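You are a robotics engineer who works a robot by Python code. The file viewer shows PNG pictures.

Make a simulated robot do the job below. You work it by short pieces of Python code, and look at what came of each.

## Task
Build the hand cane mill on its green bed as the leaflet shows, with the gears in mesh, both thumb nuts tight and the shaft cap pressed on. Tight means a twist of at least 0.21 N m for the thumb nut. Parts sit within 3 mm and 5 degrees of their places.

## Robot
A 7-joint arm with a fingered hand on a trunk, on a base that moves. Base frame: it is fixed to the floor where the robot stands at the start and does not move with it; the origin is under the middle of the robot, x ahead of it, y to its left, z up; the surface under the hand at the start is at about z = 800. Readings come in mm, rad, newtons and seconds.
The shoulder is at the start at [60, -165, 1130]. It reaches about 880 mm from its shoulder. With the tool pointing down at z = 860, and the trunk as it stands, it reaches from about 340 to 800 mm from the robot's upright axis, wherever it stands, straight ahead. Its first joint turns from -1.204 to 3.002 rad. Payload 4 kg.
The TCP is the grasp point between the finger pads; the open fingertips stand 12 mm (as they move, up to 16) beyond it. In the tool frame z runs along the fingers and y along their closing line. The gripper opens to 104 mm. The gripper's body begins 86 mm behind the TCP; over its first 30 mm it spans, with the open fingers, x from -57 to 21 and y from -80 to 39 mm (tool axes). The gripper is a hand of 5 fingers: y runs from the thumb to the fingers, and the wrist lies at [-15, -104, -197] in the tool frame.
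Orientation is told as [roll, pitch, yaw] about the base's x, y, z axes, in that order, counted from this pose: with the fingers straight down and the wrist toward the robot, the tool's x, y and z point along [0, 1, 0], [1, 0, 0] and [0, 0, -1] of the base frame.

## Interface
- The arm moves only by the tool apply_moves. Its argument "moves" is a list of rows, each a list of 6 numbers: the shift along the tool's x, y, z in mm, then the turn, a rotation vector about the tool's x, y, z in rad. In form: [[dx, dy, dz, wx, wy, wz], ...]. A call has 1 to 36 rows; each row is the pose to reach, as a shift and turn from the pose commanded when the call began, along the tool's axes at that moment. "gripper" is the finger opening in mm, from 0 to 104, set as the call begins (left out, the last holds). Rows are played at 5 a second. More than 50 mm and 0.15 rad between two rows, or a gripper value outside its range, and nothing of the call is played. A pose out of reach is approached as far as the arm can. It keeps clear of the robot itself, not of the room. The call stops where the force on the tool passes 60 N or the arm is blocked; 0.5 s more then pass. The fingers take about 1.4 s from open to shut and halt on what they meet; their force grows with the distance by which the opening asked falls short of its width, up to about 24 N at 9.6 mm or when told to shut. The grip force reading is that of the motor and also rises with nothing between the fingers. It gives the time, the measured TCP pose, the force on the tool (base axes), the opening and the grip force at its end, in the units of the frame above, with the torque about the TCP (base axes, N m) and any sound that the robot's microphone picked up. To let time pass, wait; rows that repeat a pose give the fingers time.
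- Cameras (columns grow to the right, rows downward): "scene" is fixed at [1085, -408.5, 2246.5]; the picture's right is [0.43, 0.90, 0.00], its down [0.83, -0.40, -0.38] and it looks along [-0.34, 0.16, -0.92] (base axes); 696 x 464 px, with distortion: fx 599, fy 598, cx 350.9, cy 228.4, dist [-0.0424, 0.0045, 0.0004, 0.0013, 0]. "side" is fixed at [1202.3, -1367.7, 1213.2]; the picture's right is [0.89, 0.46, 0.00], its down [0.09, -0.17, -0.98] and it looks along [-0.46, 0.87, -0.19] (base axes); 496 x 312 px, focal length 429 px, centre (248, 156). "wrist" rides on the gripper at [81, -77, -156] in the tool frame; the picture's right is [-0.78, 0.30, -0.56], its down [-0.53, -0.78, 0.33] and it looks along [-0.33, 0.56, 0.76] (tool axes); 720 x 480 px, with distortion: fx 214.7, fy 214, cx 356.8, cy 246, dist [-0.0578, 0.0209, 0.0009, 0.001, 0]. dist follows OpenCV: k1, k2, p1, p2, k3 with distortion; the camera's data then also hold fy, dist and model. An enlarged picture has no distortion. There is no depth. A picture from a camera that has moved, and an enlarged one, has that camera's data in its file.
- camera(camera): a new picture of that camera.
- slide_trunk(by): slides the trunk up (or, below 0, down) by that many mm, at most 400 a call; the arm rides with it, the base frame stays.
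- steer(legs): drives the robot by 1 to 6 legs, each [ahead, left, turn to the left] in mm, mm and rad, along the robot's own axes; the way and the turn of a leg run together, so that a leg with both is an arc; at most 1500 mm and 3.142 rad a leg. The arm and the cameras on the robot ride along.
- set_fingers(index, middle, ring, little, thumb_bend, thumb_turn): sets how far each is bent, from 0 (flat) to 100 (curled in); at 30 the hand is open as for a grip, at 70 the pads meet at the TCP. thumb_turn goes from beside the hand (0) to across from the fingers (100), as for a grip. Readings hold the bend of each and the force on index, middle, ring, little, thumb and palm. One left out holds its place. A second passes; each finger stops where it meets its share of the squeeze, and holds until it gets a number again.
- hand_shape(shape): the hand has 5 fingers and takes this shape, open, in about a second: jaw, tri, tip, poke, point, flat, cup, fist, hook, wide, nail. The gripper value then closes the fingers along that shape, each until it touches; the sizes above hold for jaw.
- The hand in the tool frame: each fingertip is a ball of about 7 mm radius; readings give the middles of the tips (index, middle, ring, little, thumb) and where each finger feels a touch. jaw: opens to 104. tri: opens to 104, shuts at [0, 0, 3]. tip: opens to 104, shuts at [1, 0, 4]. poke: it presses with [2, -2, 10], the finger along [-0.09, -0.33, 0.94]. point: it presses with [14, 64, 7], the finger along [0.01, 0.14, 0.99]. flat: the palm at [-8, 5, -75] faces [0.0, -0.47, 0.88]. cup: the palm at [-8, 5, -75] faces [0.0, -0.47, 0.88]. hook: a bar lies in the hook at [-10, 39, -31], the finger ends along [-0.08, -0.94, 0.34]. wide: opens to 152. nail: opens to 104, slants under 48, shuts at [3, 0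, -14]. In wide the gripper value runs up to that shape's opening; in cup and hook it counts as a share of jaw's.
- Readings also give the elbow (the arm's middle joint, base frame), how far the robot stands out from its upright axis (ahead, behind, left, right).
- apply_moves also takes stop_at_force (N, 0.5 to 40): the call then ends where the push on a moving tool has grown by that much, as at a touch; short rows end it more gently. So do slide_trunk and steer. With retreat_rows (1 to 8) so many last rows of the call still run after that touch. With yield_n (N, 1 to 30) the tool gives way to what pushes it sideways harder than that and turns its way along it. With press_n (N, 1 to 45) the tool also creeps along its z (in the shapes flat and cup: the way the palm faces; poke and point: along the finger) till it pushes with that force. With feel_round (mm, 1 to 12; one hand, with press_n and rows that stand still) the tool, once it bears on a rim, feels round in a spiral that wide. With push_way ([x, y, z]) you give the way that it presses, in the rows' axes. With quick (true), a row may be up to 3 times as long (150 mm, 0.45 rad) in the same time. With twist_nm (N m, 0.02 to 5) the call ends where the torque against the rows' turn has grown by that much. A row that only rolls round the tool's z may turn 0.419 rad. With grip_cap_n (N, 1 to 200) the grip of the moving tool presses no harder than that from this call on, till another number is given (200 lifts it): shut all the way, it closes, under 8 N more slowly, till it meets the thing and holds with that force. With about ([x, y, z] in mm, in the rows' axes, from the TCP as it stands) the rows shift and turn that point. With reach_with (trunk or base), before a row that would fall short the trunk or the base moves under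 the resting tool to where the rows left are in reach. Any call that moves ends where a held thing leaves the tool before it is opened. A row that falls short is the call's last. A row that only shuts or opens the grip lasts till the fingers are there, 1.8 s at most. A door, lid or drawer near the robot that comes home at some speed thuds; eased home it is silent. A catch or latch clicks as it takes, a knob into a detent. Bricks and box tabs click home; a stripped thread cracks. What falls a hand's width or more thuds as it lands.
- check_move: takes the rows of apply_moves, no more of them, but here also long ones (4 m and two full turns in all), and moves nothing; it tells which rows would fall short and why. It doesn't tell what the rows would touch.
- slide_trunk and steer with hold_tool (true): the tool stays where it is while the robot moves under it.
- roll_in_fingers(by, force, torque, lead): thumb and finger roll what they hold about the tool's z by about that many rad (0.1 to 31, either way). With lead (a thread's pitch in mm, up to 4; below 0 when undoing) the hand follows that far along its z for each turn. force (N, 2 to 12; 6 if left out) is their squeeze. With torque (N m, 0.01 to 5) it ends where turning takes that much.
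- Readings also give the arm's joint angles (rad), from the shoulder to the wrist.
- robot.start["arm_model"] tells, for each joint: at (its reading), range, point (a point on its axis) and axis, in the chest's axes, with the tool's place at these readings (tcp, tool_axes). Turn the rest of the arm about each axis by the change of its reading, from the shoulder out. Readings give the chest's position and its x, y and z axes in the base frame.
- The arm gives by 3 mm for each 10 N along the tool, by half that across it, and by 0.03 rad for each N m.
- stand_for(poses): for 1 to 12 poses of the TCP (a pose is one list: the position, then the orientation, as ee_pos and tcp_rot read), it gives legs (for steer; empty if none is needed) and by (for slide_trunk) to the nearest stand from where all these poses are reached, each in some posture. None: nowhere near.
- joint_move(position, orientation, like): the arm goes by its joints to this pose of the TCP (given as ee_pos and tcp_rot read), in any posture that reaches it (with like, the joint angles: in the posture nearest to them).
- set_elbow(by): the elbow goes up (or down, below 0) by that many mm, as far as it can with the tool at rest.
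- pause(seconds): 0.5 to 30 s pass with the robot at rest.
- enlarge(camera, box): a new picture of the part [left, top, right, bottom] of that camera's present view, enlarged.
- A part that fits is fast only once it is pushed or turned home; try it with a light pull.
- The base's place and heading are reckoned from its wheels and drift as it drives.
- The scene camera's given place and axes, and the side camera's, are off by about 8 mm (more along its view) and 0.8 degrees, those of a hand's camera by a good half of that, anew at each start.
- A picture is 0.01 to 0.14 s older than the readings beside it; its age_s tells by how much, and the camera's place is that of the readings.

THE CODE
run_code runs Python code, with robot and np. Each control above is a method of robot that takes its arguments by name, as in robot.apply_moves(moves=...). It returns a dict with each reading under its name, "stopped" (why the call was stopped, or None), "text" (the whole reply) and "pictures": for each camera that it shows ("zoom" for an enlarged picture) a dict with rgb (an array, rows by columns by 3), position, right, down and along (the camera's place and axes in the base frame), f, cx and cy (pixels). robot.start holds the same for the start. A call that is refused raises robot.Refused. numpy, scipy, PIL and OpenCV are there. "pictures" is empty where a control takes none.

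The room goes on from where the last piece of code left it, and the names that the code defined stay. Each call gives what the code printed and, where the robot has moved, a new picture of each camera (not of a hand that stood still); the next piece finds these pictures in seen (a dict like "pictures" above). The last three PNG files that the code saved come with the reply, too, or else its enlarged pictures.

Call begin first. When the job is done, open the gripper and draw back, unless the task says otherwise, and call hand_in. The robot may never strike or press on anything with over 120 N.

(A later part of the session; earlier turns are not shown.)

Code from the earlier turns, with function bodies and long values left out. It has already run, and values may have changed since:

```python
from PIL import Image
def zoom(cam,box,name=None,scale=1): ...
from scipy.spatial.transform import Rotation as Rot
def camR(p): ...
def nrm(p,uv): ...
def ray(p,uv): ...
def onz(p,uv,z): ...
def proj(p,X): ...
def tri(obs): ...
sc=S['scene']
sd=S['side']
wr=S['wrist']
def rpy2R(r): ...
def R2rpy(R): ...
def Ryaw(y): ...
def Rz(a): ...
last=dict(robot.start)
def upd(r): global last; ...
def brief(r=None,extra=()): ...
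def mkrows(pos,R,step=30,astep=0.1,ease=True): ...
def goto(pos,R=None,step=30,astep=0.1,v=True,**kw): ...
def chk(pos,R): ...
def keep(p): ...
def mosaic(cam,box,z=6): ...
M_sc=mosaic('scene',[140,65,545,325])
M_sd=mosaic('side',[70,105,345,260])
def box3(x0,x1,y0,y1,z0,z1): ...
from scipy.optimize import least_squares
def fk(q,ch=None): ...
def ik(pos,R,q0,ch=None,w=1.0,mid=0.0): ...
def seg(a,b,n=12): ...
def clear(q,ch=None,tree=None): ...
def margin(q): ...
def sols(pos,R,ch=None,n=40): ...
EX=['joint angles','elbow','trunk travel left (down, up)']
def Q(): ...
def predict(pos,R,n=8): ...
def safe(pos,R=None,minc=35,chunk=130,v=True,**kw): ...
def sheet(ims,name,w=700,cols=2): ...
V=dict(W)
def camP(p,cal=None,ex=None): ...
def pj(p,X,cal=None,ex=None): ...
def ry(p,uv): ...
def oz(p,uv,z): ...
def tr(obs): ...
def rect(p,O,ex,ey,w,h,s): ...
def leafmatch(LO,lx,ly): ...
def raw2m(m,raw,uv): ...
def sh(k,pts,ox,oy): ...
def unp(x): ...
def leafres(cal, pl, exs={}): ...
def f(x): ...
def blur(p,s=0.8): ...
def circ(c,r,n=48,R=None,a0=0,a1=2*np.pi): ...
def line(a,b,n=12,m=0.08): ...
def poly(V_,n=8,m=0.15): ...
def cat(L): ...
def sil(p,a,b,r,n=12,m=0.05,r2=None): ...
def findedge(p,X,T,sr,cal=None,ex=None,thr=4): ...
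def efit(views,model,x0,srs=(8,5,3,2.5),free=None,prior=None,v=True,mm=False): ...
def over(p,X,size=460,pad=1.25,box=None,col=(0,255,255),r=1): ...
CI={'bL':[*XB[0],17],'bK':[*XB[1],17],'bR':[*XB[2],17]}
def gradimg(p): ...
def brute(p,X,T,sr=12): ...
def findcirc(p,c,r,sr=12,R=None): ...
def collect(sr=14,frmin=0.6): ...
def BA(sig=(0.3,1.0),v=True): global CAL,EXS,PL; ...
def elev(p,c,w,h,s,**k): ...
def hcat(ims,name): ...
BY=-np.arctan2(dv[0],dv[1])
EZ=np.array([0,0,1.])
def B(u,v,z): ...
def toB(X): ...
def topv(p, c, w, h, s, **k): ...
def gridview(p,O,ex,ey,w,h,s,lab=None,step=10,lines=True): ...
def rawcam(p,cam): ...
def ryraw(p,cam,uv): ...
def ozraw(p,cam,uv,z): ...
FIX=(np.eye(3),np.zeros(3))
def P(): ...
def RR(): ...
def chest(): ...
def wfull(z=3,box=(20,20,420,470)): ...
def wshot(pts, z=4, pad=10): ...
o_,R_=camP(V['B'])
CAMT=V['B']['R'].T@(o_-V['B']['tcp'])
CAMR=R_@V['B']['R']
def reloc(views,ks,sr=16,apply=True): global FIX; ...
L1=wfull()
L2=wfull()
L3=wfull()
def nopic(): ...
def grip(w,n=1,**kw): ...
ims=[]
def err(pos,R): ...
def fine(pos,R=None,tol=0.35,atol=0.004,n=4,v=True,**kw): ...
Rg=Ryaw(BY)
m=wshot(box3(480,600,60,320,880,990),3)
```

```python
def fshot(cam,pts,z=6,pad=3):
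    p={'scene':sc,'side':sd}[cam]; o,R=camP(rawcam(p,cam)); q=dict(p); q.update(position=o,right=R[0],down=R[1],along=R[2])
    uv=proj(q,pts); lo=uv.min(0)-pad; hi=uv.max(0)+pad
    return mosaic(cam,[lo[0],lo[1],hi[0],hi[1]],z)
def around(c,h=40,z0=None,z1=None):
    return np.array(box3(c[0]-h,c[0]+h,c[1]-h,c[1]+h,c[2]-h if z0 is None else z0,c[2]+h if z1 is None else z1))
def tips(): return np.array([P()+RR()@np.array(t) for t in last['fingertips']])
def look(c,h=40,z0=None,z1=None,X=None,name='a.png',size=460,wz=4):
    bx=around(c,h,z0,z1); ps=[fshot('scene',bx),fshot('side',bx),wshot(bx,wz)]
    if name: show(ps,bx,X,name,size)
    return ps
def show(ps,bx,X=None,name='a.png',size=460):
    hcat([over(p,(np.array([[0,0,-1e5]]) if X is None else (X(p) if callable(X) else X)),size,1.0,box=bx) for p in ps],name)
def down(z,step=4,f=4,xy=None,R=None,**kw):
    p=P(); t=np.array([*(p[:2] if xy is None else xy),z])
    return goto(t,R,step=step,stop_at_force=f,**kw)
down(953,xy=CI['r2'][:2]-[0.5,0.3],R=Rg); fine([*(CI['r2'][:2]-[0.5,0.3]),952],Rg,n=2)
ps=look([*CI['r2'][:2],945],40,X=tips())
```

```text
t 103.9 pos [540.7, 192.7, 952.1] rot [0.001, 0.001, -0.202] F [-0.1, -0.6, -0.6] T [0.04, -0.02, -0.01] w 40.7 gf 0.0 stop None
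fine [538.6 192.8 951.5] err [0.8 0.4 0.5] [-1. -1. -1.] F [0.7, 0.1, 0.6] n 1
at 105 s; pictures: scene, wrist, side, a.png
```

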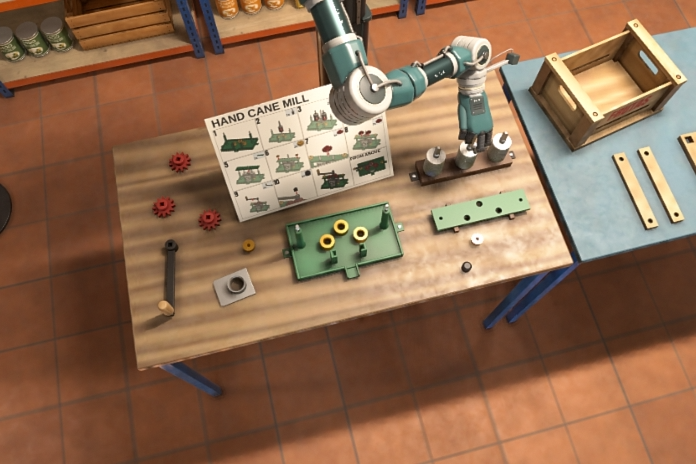

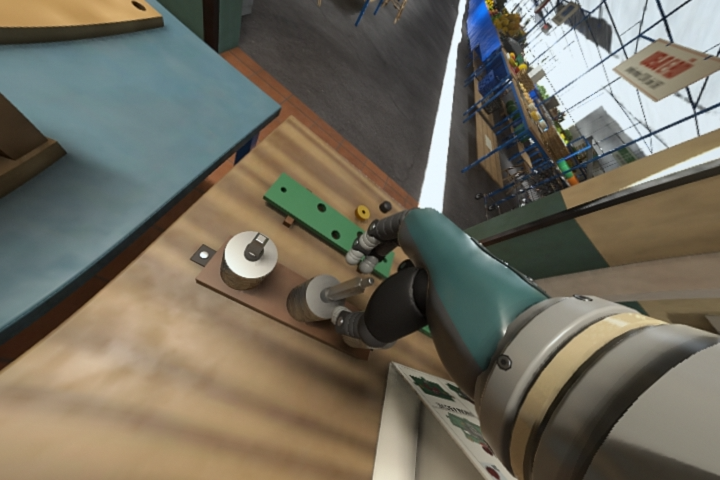

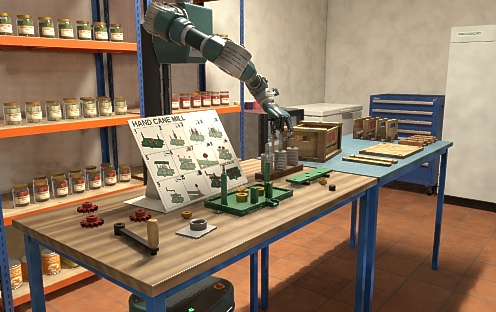

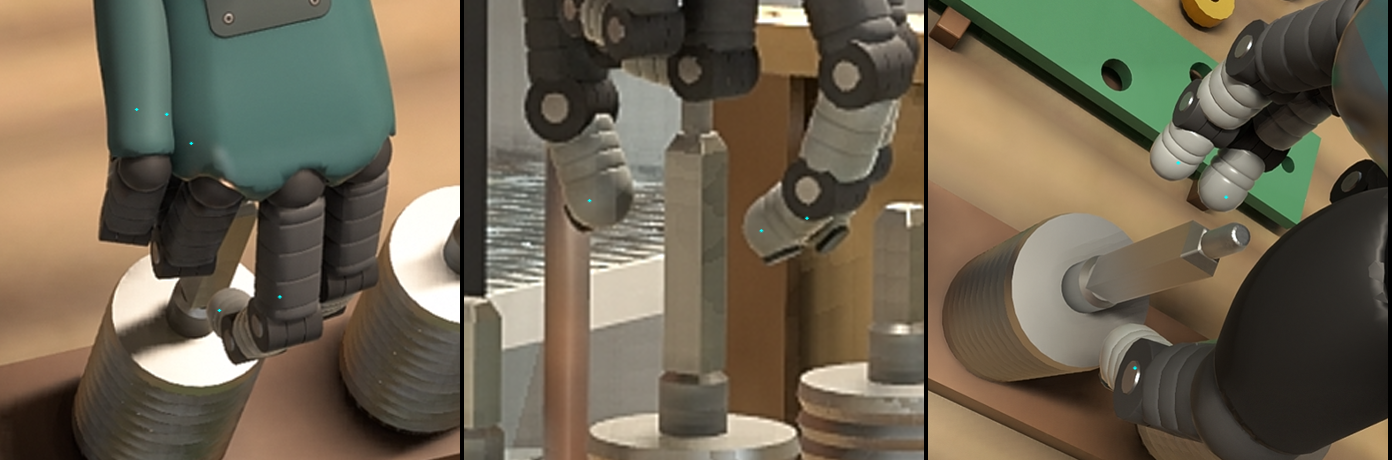

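```python
FX=['finger forces','fingertips']
r=grip(16,1); r=grip(0,2,grip_cap_n=200); print(r['text'])
ps=look([*CI['r2'][:2],945],40,X=tips())
```

```text
t: 107.6
ee_pos: [539.7, 193.1, 950.8]
tcp_rot: [0.001, 0.001, -0.2]
force: [-3.2, 0.2, -0.4]
mean force: [-0.1, 0.6, 0.18]
ft_torque: [0.03, 0.0, -0.01]
width: 2.6
gripper_force: 23.9
shape: tri
bend: [71.0, 68.0, 98.0, 99.0, 70.0, 100.0]
finger forces: [8.4, 5.7, 0.0, 0.0, 9.2, 0.0]
fingertips: [[7.4, 2.8, 1.8], [-11.6, 9.3, 4.0], [-24.5, -6.7, -59.6], [-35.8, -7.8, -66.1], [-0.3, -6.1, 1.4]]
touch: [[3.5, 3.2, 1.4], [-7.3, 9.2, 3.7], -, -, [-0.5, 0.2, 2.0]]
joint angles: [1.159, 0.098, -1.932, 1.772, 0.496, -1.604, 2.094]
elbow: [489.1, -102.1, 1243.9]
joints allow a turn about the tool's z of: [1.222, -3.84]
trunk travel left (down, up): [-884.0, 26.0]
robot x, y, heading: [119.4, 79.3, -0.003]
stands out: [466.0, 240.0, 240.0, 245.0]
chest position: [122.2, 78.4, 1388.1]
chest axes: [[1.0, -0.001, -0.0024], [0.001, 1.0, 0.0005], [0.0024, -0.0005, 1.0]]
at 108 s; pictures: scene, wrist, side, a.png
```

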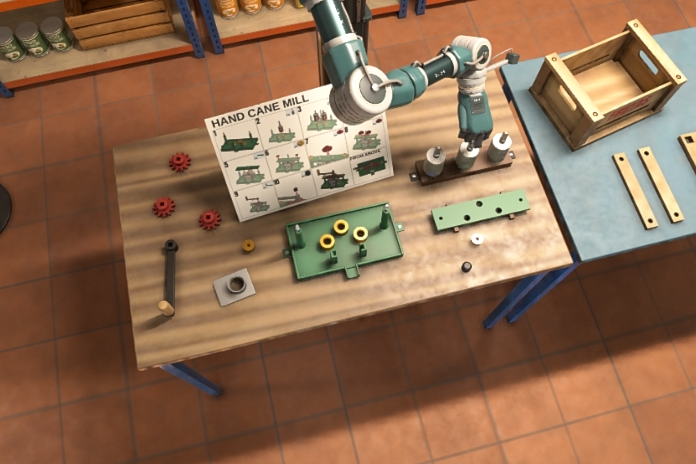

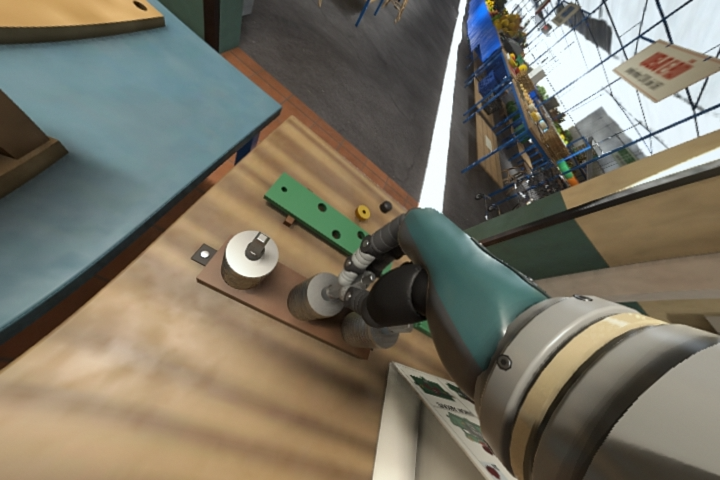

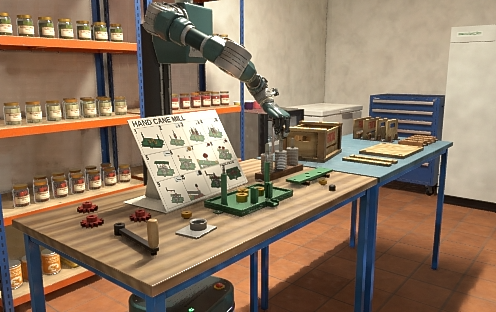

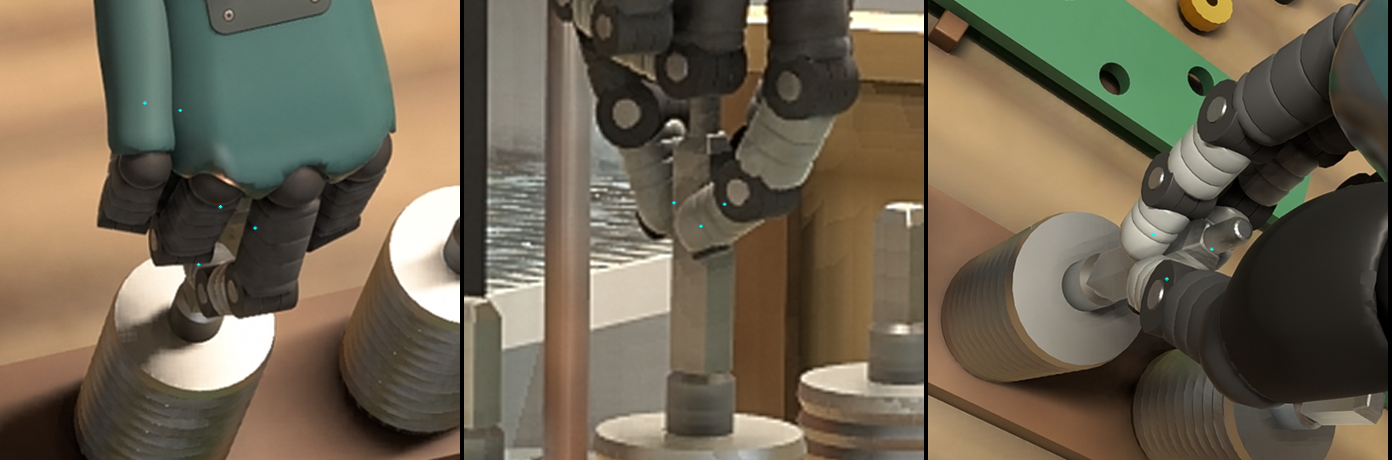

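```python
r=grip(12,2); r=grip(40,2); brief()
goto([*P()[:2],1040],step=15)
def Rtilt(yaw,a):   # lean about the tool's y, so that world-up is (sin a,0,-cos a) in the tool
    return Ryaw(yaw)@Rot.from_rotvec([0,a,0]).as_matrix()
Rk=Rtilt(BY+np.pi/2,np.radians(27)); print(Rk.T@EZ)
cK=np.r_[CI['r2'][:2],885]
tK=cK-Rk@np.array([0,0,3.5])
print(predict(tK+[0,0,130],Rk))
q=predict(tK+[0,0,130],Rk)[3]
for pos in (tK,tK+[0,0,60],B(-15,0,1030),B(-15,0,895)):
    q2,e=ik(np.array(pos),Rk,q); print(q2,round(e,2),round(margin(q2),2),round(clear(q2)))
nopic()
```

```text
t 111.0 pos [527.7, 194.5, 952.2] rot [0.002, 0.023, -0.202] F [-16.0, 2.2, 1.2] T [0.04, 0.25, -0.16] w 40.4 gf 0.2 stop None
t 113.3 pos [537.6, 190.9, 1038.2] rot [0.004, -0.004, -0.202] F [0.0, -0.6, 0.0] T [0.01, 0.01, 0.03] w 39.3 gf 0.0 stop None
[ 0.45  0.   -0.89]
(np.float64(171.27660191085997), np.float64(0.44880119216049597), np.float64(0.00645606204205318), array([ 1.19,  0.41, -1.64,  1.52,  1.93, -0.84, -0.39]))
[ 0.96  0.29 -1.63  1.18  1.96 -0.81 -0.71] 0.0 0.69 121
[ 1.07  0.36 -1.65  1.36  1.93 -0.81 -0.56] 0.0 0.76 153
[ 1.15  1.03 -1.51  1.29  2.24 -1.37 -1.16] 0.0 0.62 190
[ 0.92  0.8  -1.46  0.91  2.22 -1.32 -1.42] 0.0 0.64 127
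at 113 s; pictures: scene, wrist, side, z.png
```

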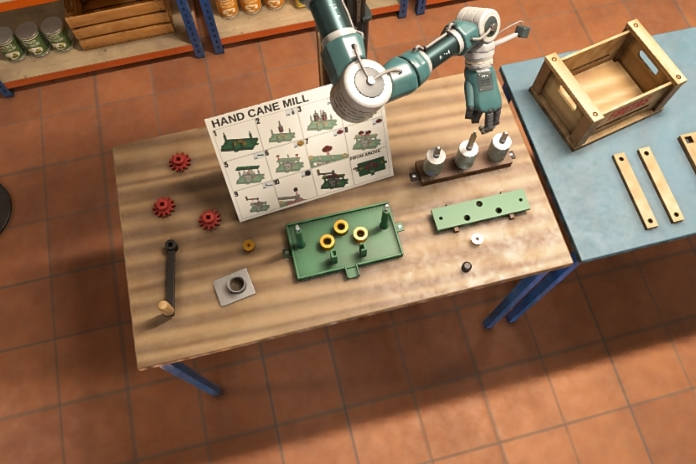

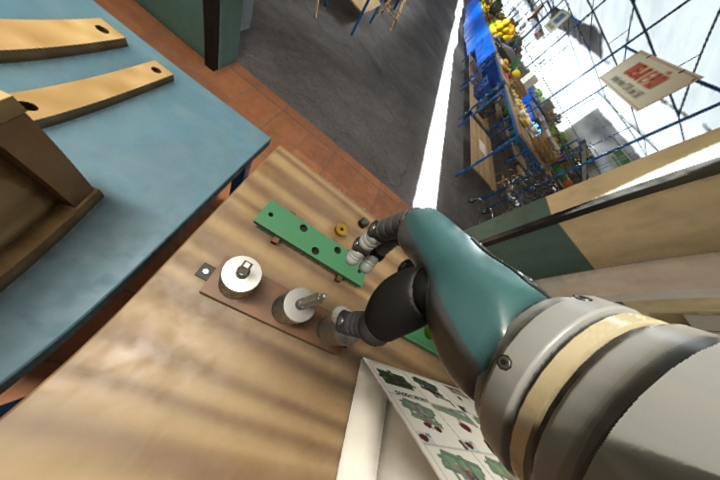

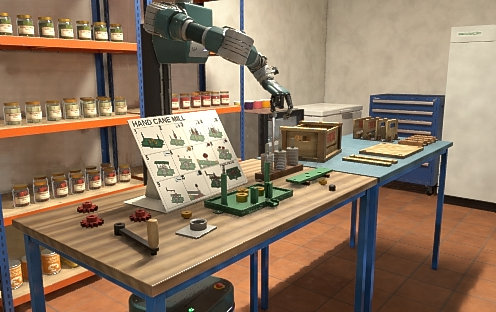

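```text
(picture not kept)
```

```python
def sq(c,a,yaw,R=None):
    Rr=(np.eye(3) if R is None else R)@Rz(yaw)
    return [np.array(c)+Rr@np.array([sx*a/2,sy*a/2,0]) for sx,sy in((1,1),(-1,1),(-1,-1),(1,-1))]
def tiltR(ax,ay): return Rot.from_rotvec([ax,ay,0]).as_matrix()
def roller(x,p,king=True,parts='dsq'):
    # x: top-disc centre(3), tilt(2), yaw
    c=np.array(x[:3]); R=tiltR(x[3],x[4]); a=R[:,2]; L=[]
    if 'd' in parts: L.append(circ(c,24.2,48,R))
    if 's' in parts: L.append(sil(p,c+a*2,c+a*11,8.0,5))
    if 'b' in parts: L.append(sil(p,c-a*3,c-a*67,24.6,20))
    if 'q' in parts:
        h=65.5 if king else 38.5
        lo=sq(c+a*15,10,x[5],R); hi=sq(c+a*h,10,x[5],R); o=camP(p)[0]
        far=np.argmax([np.linalg.norm((l-o)-a*((l-o)@a)) for l in lo])
        L+=[line(lo[i],hi[i],10) for i in range(4) if i!=far]
    if 'p' in parts and king: L.append(sil(p,c+a*71,c+a*80,3.5,4)); L.append(circ(c+a*82,2.3,12,R))
    return cat(L)
bx=around([*CI['r2'][:2],905],45,825,985)
ps=[fshot('scene',bx),fshot('side',bx),wshot(bx,4)]
x=efit(ps,lambda x,p:roller(x,p,True,'dsqp'),[*CI['r2'][:3],0,0,BY],srs=(5,3,2))
x0=efit([M_sc,M_sd],lambda x,p:roller(x,p,True,'dsqp'),[*CI['r2'][:3],0,0,BY],srs=(3,2))
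show(ps,bx,lambda p:roller(x,p,True,'dsqp')[0])
```

```text
fit [539.027, 192.929, 896.477, -0.005, -0.004, -0.107] ['97/108:0.24', '95/108:0.27', '71/108:0.49']
fit [539.998, 193.473, 896.558, 0.001, 0.0, -0.203] ['94/108:0.44', '103/108:0.20']
at 113 s; pictures: a.png
```

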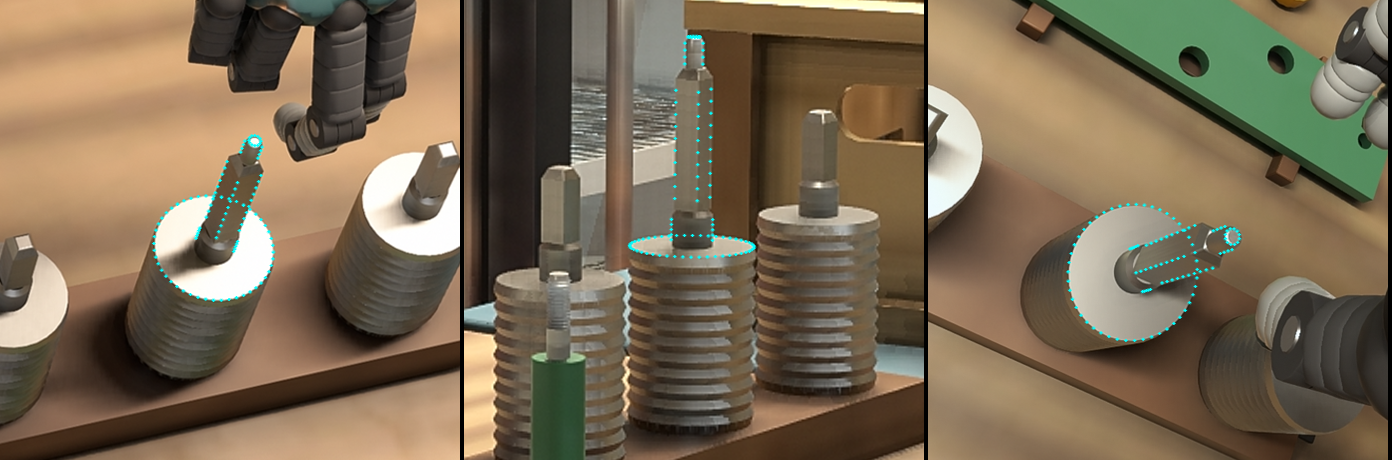

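```python
CI['r2'][:3]=x[:3]; yawK=x[5]
cK=np.r_[CI['r2'][:2],885]; tK=cK-Rk@np.array([0,0,3.5])
grip(66)
safe(tK+[0,0,150],Rk); fine(tK+[0,0,125],Rk,n=2)
r=goto(tK+[0,0,30],Rk,step=5,stop_at_force=3)
ps=look([*CI['r2'][:2],930],70,X=tips())
```

```text
at [539.9, 191.5, 1039.1] [0.477, 0.0, 1.375] F [-0.2, 0.6, -0.2] clear 207 margin 0.82 elbow [484.5, -208.0, 1295.0] chest z 1392.0
fine [ 540.4  193.2 1013.3] err [ 0.2 -0.6 -0.2] [ 5.  2. -0.] F [0.5, 0.1, 0.4] n 1
t 128.9 pos [540.7, 192.0, 918.0] rot [0.473, -0.005, 1.364] F [-0.3, 0.3, -0.1] T [-0.01, 0.0, 0.01] w 66.5 gf 0.1 stop None
at 129 s; pictures: scene, wrist, side, a.png
```

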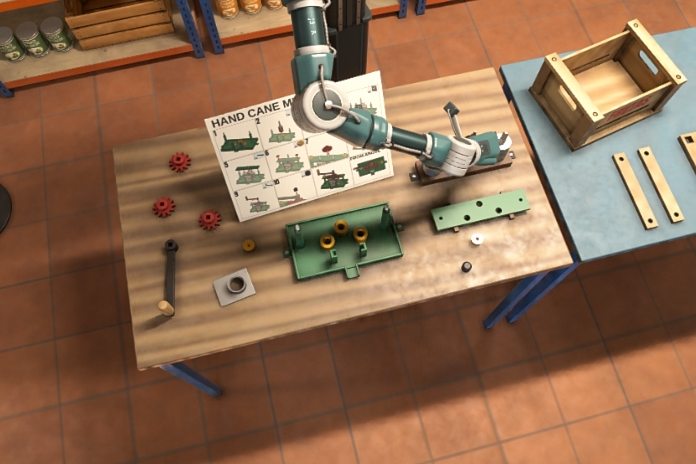

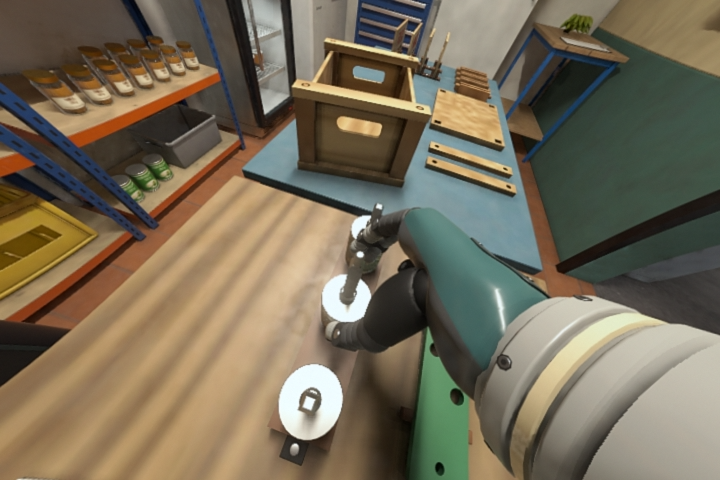

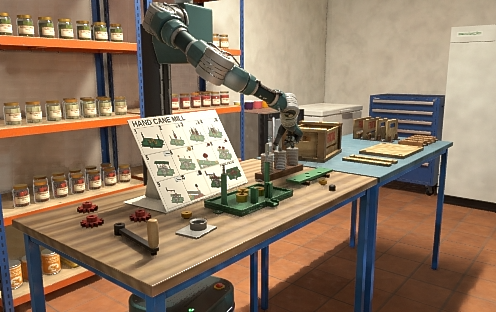

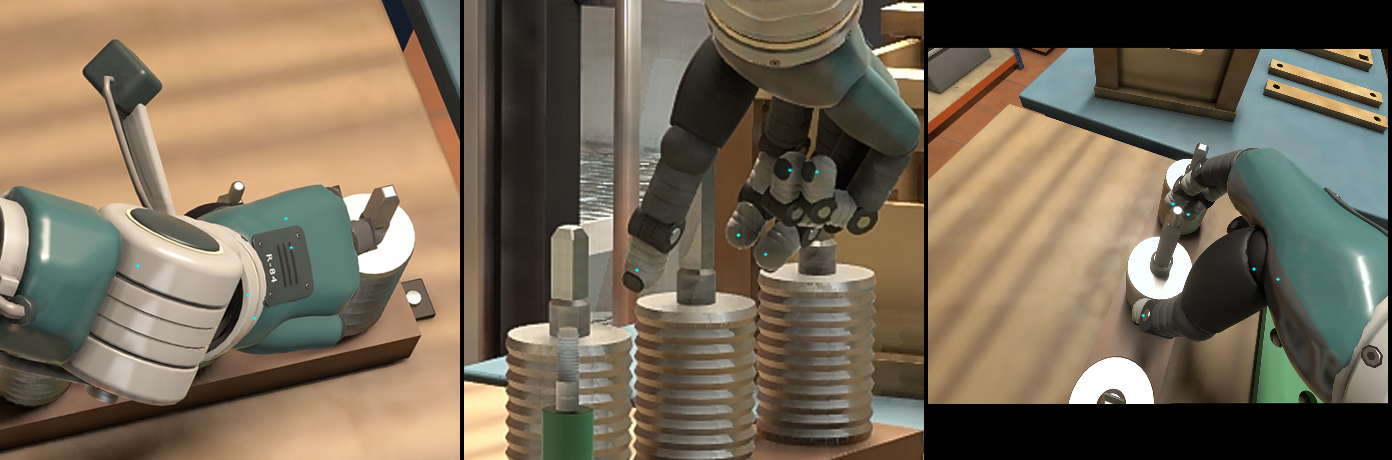

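```python
def Fm(s=0.6):
    r=upd(robot.pause(seconds=s)); return np.array(r.get('mean force',r['force']),float)
r=goto(tK,Rk,step=2.5,stop_at_force=2.5); brief(extra=['finger forces','touch'])
print(Fm())
ps=look([*CI['r2'][:2],910],60,X=tips())
```

```text
t 132.2 pos [539.9, 192.3, 888.8] rot [0.473, -0.006, 1.364] F [-0.8, -0.4, 0.1] T [0.0, -0.02, 0.0] w 66.5 gf 0.2 stop None
t 132.2 pos [539.9, 192.3, 888.8] rot [0.473, -0.006, 1.364] F [-0.8, -0.4, 0.1] T [0.0, -0.02, 0.0] w 66.5 gf 0.2 stop None finger forces [0.0, 0.0, 0.0, 0.0, 0.0, 0.0] touch None
[-0.04 -0.28  0.03]
at 133 s; pictures: scene, wrist, side, a.png
```

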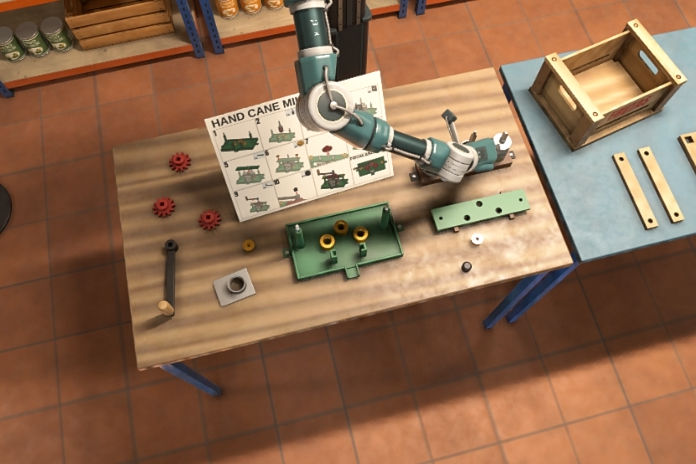

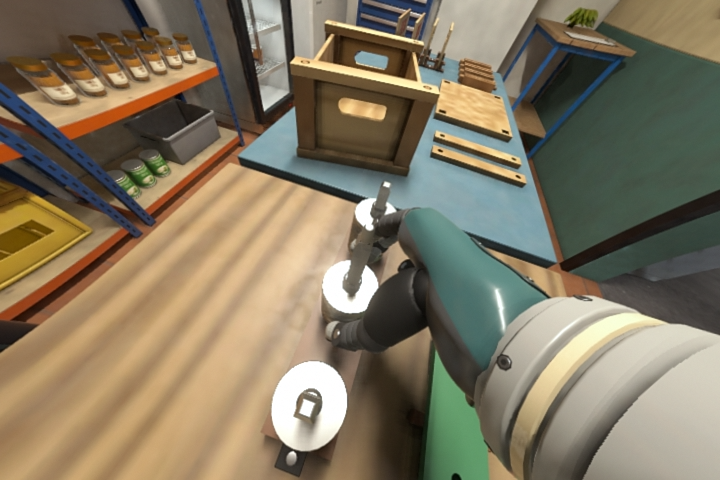

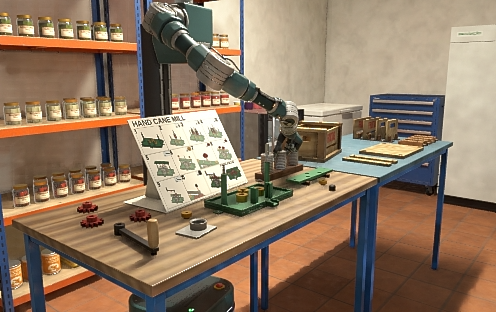

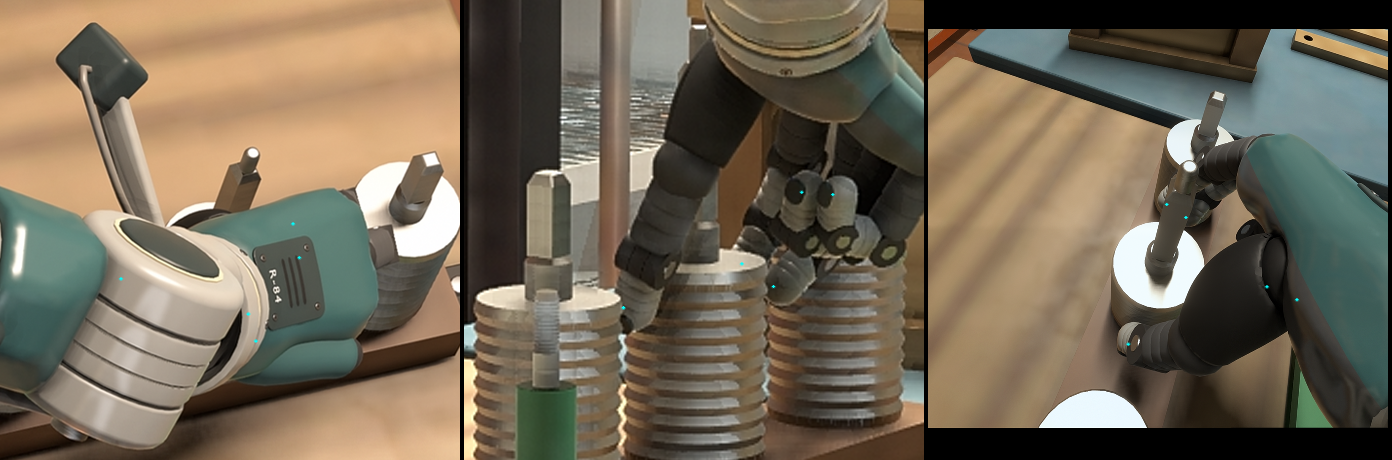

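```python
TX=['finger forces','touch','fingertips']
r=grip(52,1); r=grip(30,3,grip_cap_n=18); brief(extra=TX); print(Fm())
bx=around([*CI['r2'][:2],915],45,835,985)
ps=[fshot('scene',bx),fshot('side',bx),wshot(bx,4)]
x=efit([ps[0],ps[2]],lambda x,p:roller(x,p,True,'dsqp'),[*CI['r2'][:3],0,0,yawK],srs=(6,4,2),free=[0,1,3,4,5])
show(ps,bx,lambda p:roller(x,p,True,'dsqp')[0])
```

```text
t 135.6 pos [541.3, 191.4, 887.4] rot [0.473, -0.005, 1.364] F [-0.4, -2.0, 0.8] T [-0.03, 0.01, -0.04] w 40.4 gf 18.3 stop None finger forces [8.0, 7.5, 0.0, 0.0, 18.0, 0.1] touch [[7.8, 22.4, 3.5], [-8.2, 21.5, 3.4], None, None, [-0.1, -25.6, 2.7]] fingertips [[8.6, 26.2, 3.6], [-8.4, 27.2, 2.9], [-24.9, -6.9, -62.9], [-37.1, -6.6, -68.3], [-0.6, -29.7, 3.1]]
[-0.4  -2.51  0.22]
fit [539.388, 194.297, 896.477, -0.003, -0.002, -0.111] ['42/108:0.71', '60/108:0.59']
at 136 s; pictures: scene, wrist, side, a.png
```

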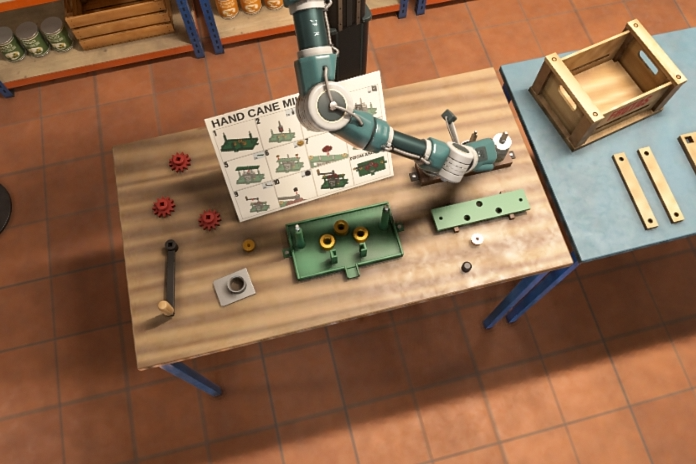

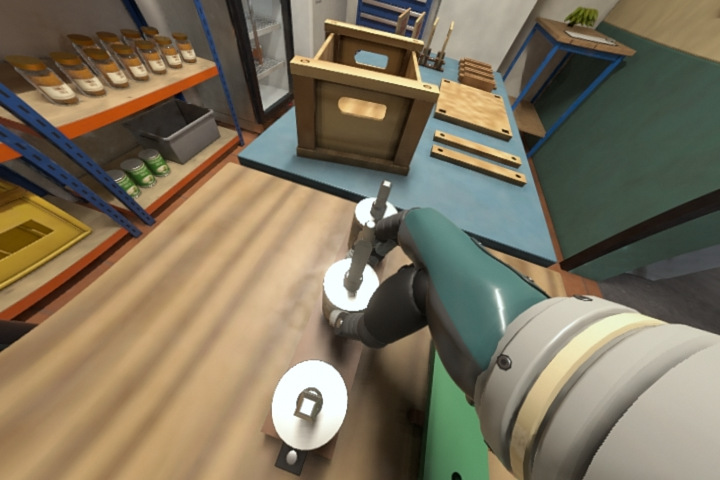

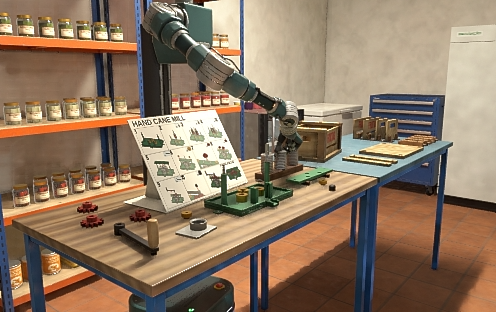

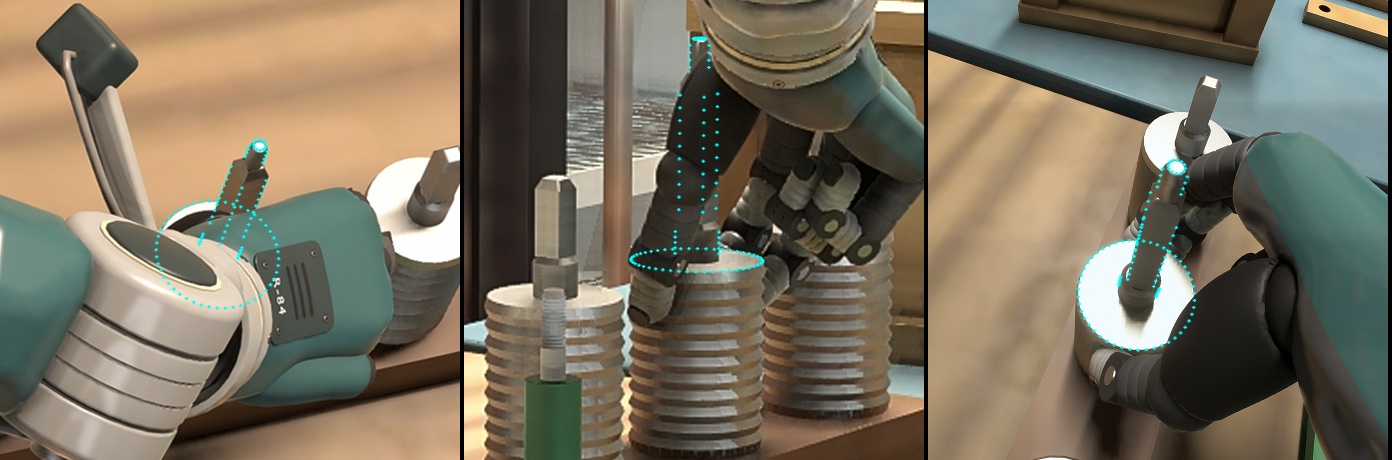

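```python
p0=P()+[0,1,0]
r=goto(p0+[0,0,8],Rk,step=2); print(Fm(),last['ft_torque'],last['finger forces'])
F=Fm()
if np.linalg.norm(F[:2])<6 and F[2]>-15:
    r=goto(p0+[0,0,45],Rk,step=4); print(Fm(),last['ft_torque'],last['finger forces'])
bx=around([*CI['r2'][:2],915],55,835,1030)
ps=[fshot('scene',bx),fshot('side',bx),wshot(bx,4)]
show(ps,bx)
```

```text
t 138.2 pos [538.7, 192.6, 892.7] rot [0.473, 0.002, 1.374] F [0.4, -1.9, -9.5] T [-0.06, 0.01, 0.01] w 40.3 gf 17.9 stop None
[ -0.14  -0.77 -10.26] [-0.04, 0.01, 0.03] [8.5, 7.9, 0.0, 0.2, 16.8, 0.0]
t 142.6 pos [544.2, 194.5, 935.6] rot [0.467, 0.001, 1.364] F [-0.3, 0.0, -10.4] T [0.0, -0.04, 0.01] w 39.5 gf 17.9 stop None
[ -0.15   0.06 -10.18] [0.03, -0.02, -0.01] [8.4, 8.4, 0.0, 0.2, 15.7, 0.0]
at 143 s; pictures: scene, wrist, side, a.png
```

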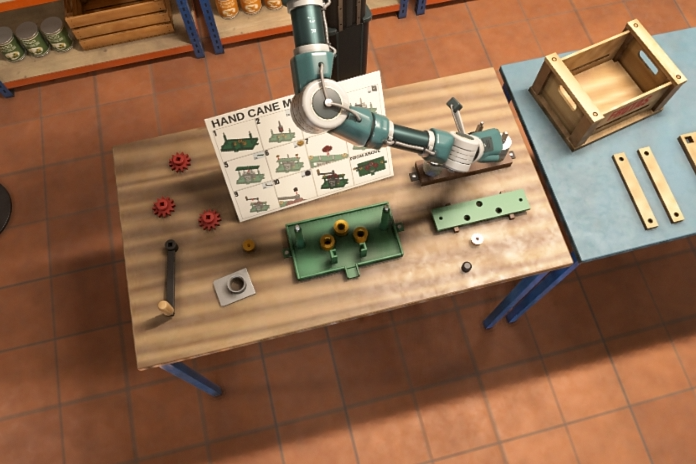

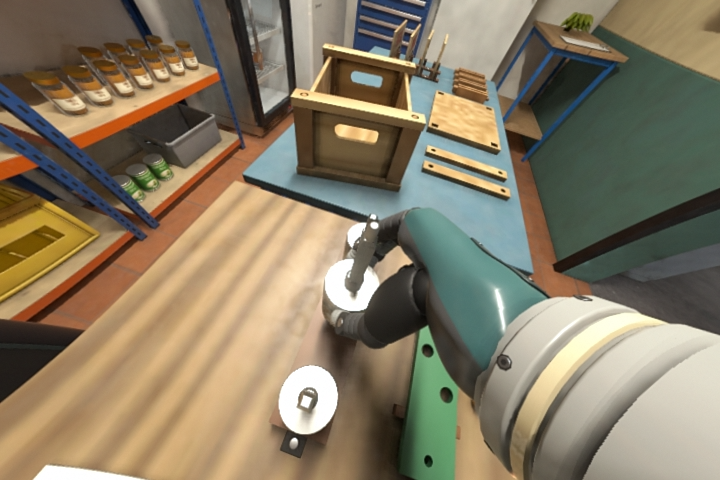

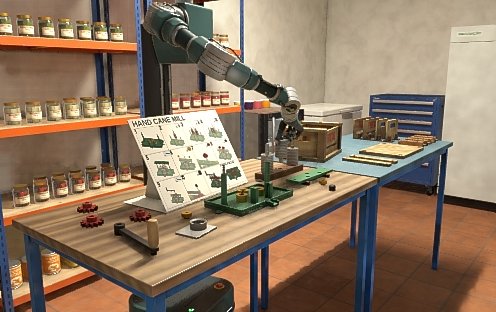

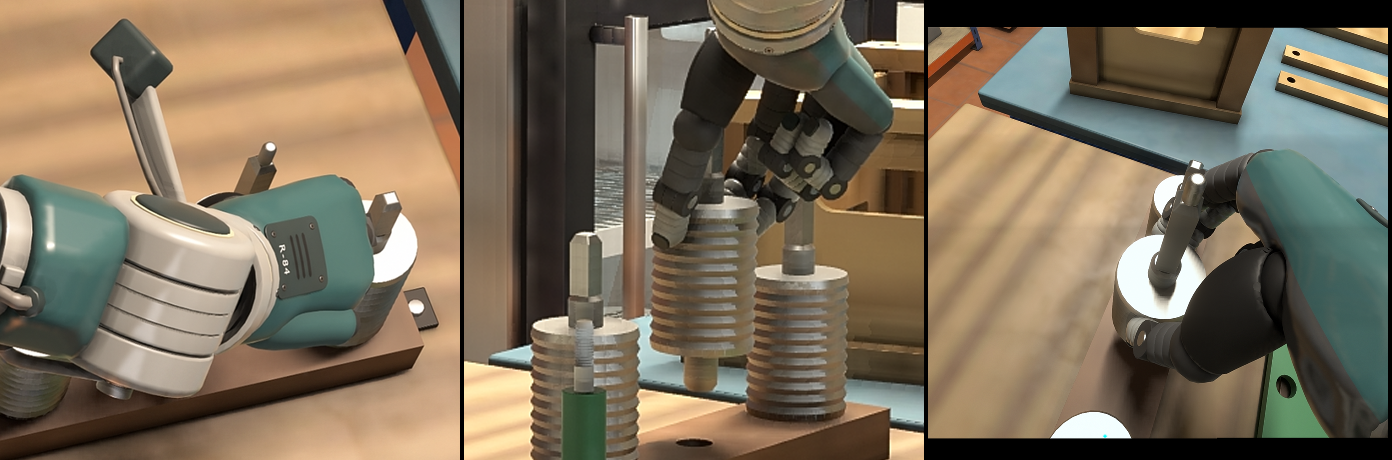

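```python
r=grip(26,2,grip_cap_n=22); brief(extra=['finger forces'])
safe([*P()[:2],1050],Rk,step=12)
Rk2=Rz(BY-yawK)@Rk
safe([*CI['bK'][:2],1050],Rk2,step=15,astep=0.05)
safe([*CI['bK'][:2],945],Rk2,step=12)
print(Fm(),last['finger forces'])
def rollerb(x,p,king=True,parts='dsqpbt'):
    L=[roller(x,p,king,parts)] if set(parts)&set('dsqpb') else []
    c=np.array(x[:3]); R=tiltR(x[3],x[4]); a=R[:,2]
    if 't' in parts: L.append(sil(p,c-a*77,c-a*86,8.0,6))
    return cat(L)
bx=around([*CI['bK'][:2],915],55,815,1040)
ps=[fshot('scene',bx),fshot('side',bx),wshot(bx,4)]
xg=np.r_[P()[:2]+[-1.5,2],P()[2]+9,0,0,BY]
show(ps,bx,lambda p:rollerb(xg,p)[0])
```

```text
t 143.8 pos [543.9, 194.6, 935.5] rot [0.467, 0.001, 1.364] F [-0.1, -0.1, -9.7] T [0.0, -0.01, -0.01] w 38.5 gf 22.0 stop None finger forces [10.4, 9.3, 0.0, 0.0, 18.7, 0.0]
at [542.4, 192.2, 1049.8] [0.475, 0.0, 1.373] F [-0.4, -0.1, -10.4] clear 213 margin 0.82 elbow [487.8, -208.3, 1302.1] chest z 1390.6
at [569.7, -179.9, 1049.5] [0.469, 0.005, 1.276] F [0.6, 0.0, -9.7] clear 205 margin 0.59 elbow [340.8, -379.2, 1331.0] chest z 1389.9
at [570.1, -180.6, 944.5] [0.473, -0.004, 1.267] F [-0.1, 0.4, -10.5] clear 163 margin 0.54 elbow [361.2, -355.3, 1280.9] chest z 1388.0
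[  0.11   0.13 -10.32] [9.6, 11.5, 0.0, 0.0, 20.6, 0.0]
at 159 s; pictures: scene, wrist, side, a.png
```

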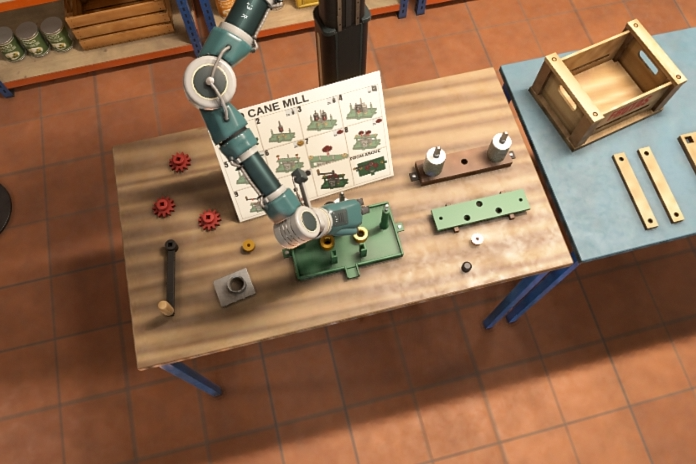

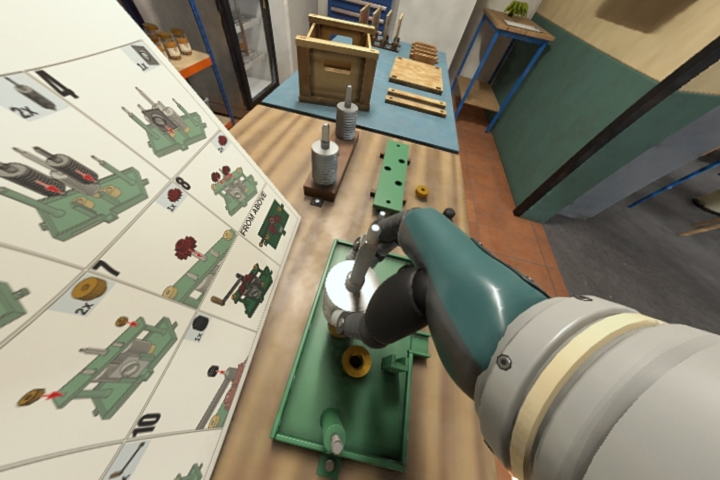

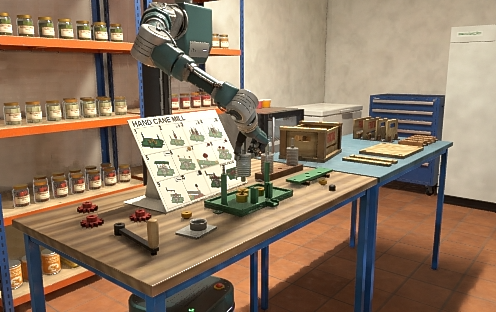

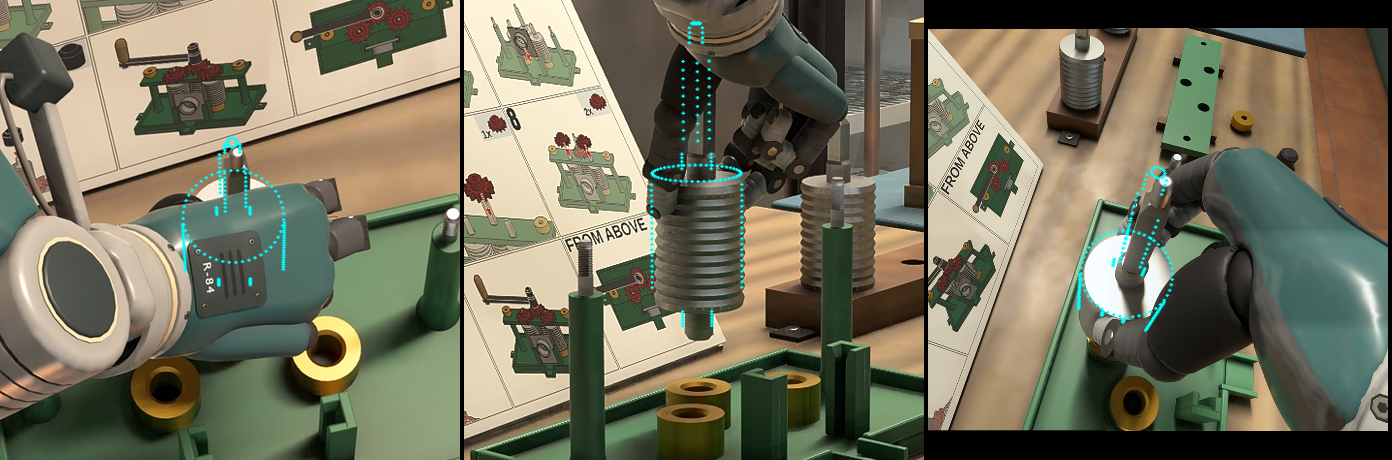

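```python
def rmodel(x,p,king=True):
    return rollerb(x,p,king,{'scene':'qp' if king else 'dq','side':'dbt','wrist':'dsqp'}[p['cam']])
X,e=tr([(ps[0],brute(ps[0],*circ(xg[:3]+[0,0,82],2.3,16),22)[0]+pj(ps[0],xg[:3]+[0,0,82])[0]),(ps[2],brute(ps[2],*circ(xg[:3]+[0,0,82],2.3,16),30)[0]+pj(ps[2],xg[:3]+[0,0,82])[0])]); print(X,e)
xg2=xg+[1.5,0,-4.5,0,0.025,0]
x=efit(ps,rmodel,xg2,srs=(8,5,3,2))
show(ps,bx,lambda p:rmodel(x,p)[0])
print('stub tip',x[:3]-tiltR(x[3],x[4])[:,2]*90,CI['bK'])
```

```text
[ 572.35 -176.62 1030.82] [0.13 0.13]
fit [570.855, -177.384, 948.744, -0.006, 0.017, -0.205] ['33/50:0.31', '38/100:0.88', '67/108:0.42']
stub tip [ 569.36 -177.91  858.76] [ 570.72 -180.    834.38   18.17]
at 159 s; pictures: a.png
```

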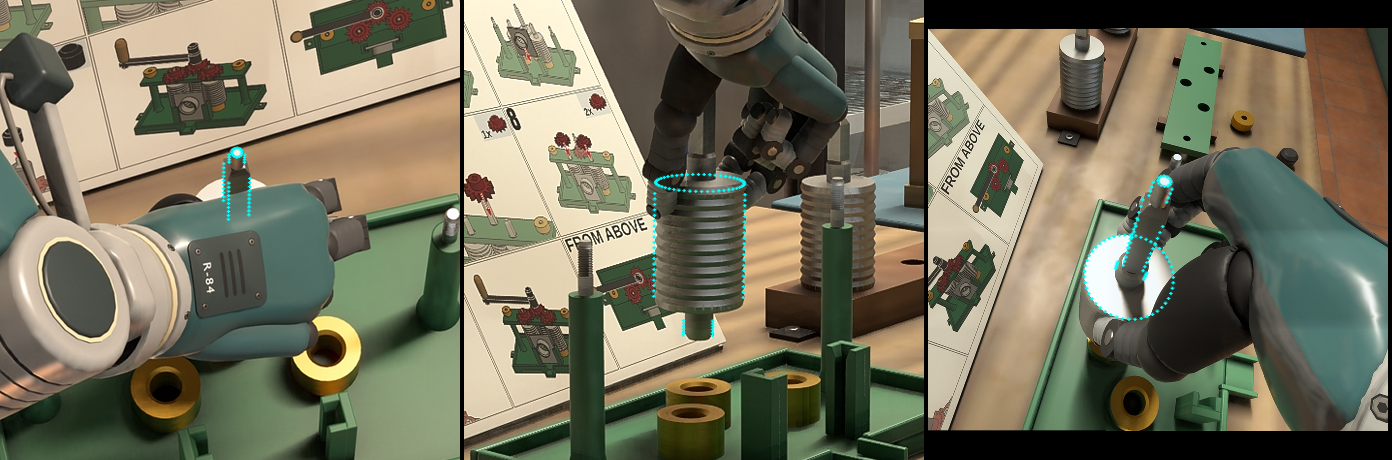

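```python
def tcp_for(po,Ro,pd,Rd,pt=None,Rt=None):
    pt=P() if pt is None else pt; Rt=RR() if Rt is None else Rt
    D=Rd@Ro.T; return np.array(pd)+D@(pt-np.array(po)),D@Rt
Ro=tiltR(x[3],x[4])@Rz(x[5])
pt,Rt=tcp_for(x[:3],Ro,[*CI['bK'][:2],930],Rz(BY))
goto(pt,Rt,step=8); fine(pt,Rt,n=2)
r=goto(pt-[0,0,32],Rt,step=2,stop_at_force=6); print(Fm(),last['finger forces'],P()-pt)
ps=look([*CI['bK'][:2],880],55,815,1000)
```

```text
t 161.1 pos [570.9, -182.0, 926.6] rot [0.461, -0.013, 1.268] F [-1.0, 0.3, -10.8] T [0.03, -0.02, -0.02] w 38.0 gf 22.4 stop None
fine [ 570.1 -183.1  927.4] err [ 0.3  0.7 -1.2] [2. 4. 3.] F [0.0, -0.2, -10.6] n 1
t 166.3 pos [569.8, -182.9, 898.2] rot [0.464, -0.017, 1.266] F [-0.1, 0.5, -8.6] T [0.03, -0.08, 0.01] w 38.1 gf 22.1 stop stopped in row 19: the force on the tool changed by as much as was asked; the commanded pose now lies on the row's line, as far along as the tool got
[ 0.27  0.18 -8.17] [10.3, 10.8, 0.0, 0.0, 20.2, 0.1] [ -0.23   0.29 -27.84]
at 167 s; pictures: scene, wrist, side, a.png
```

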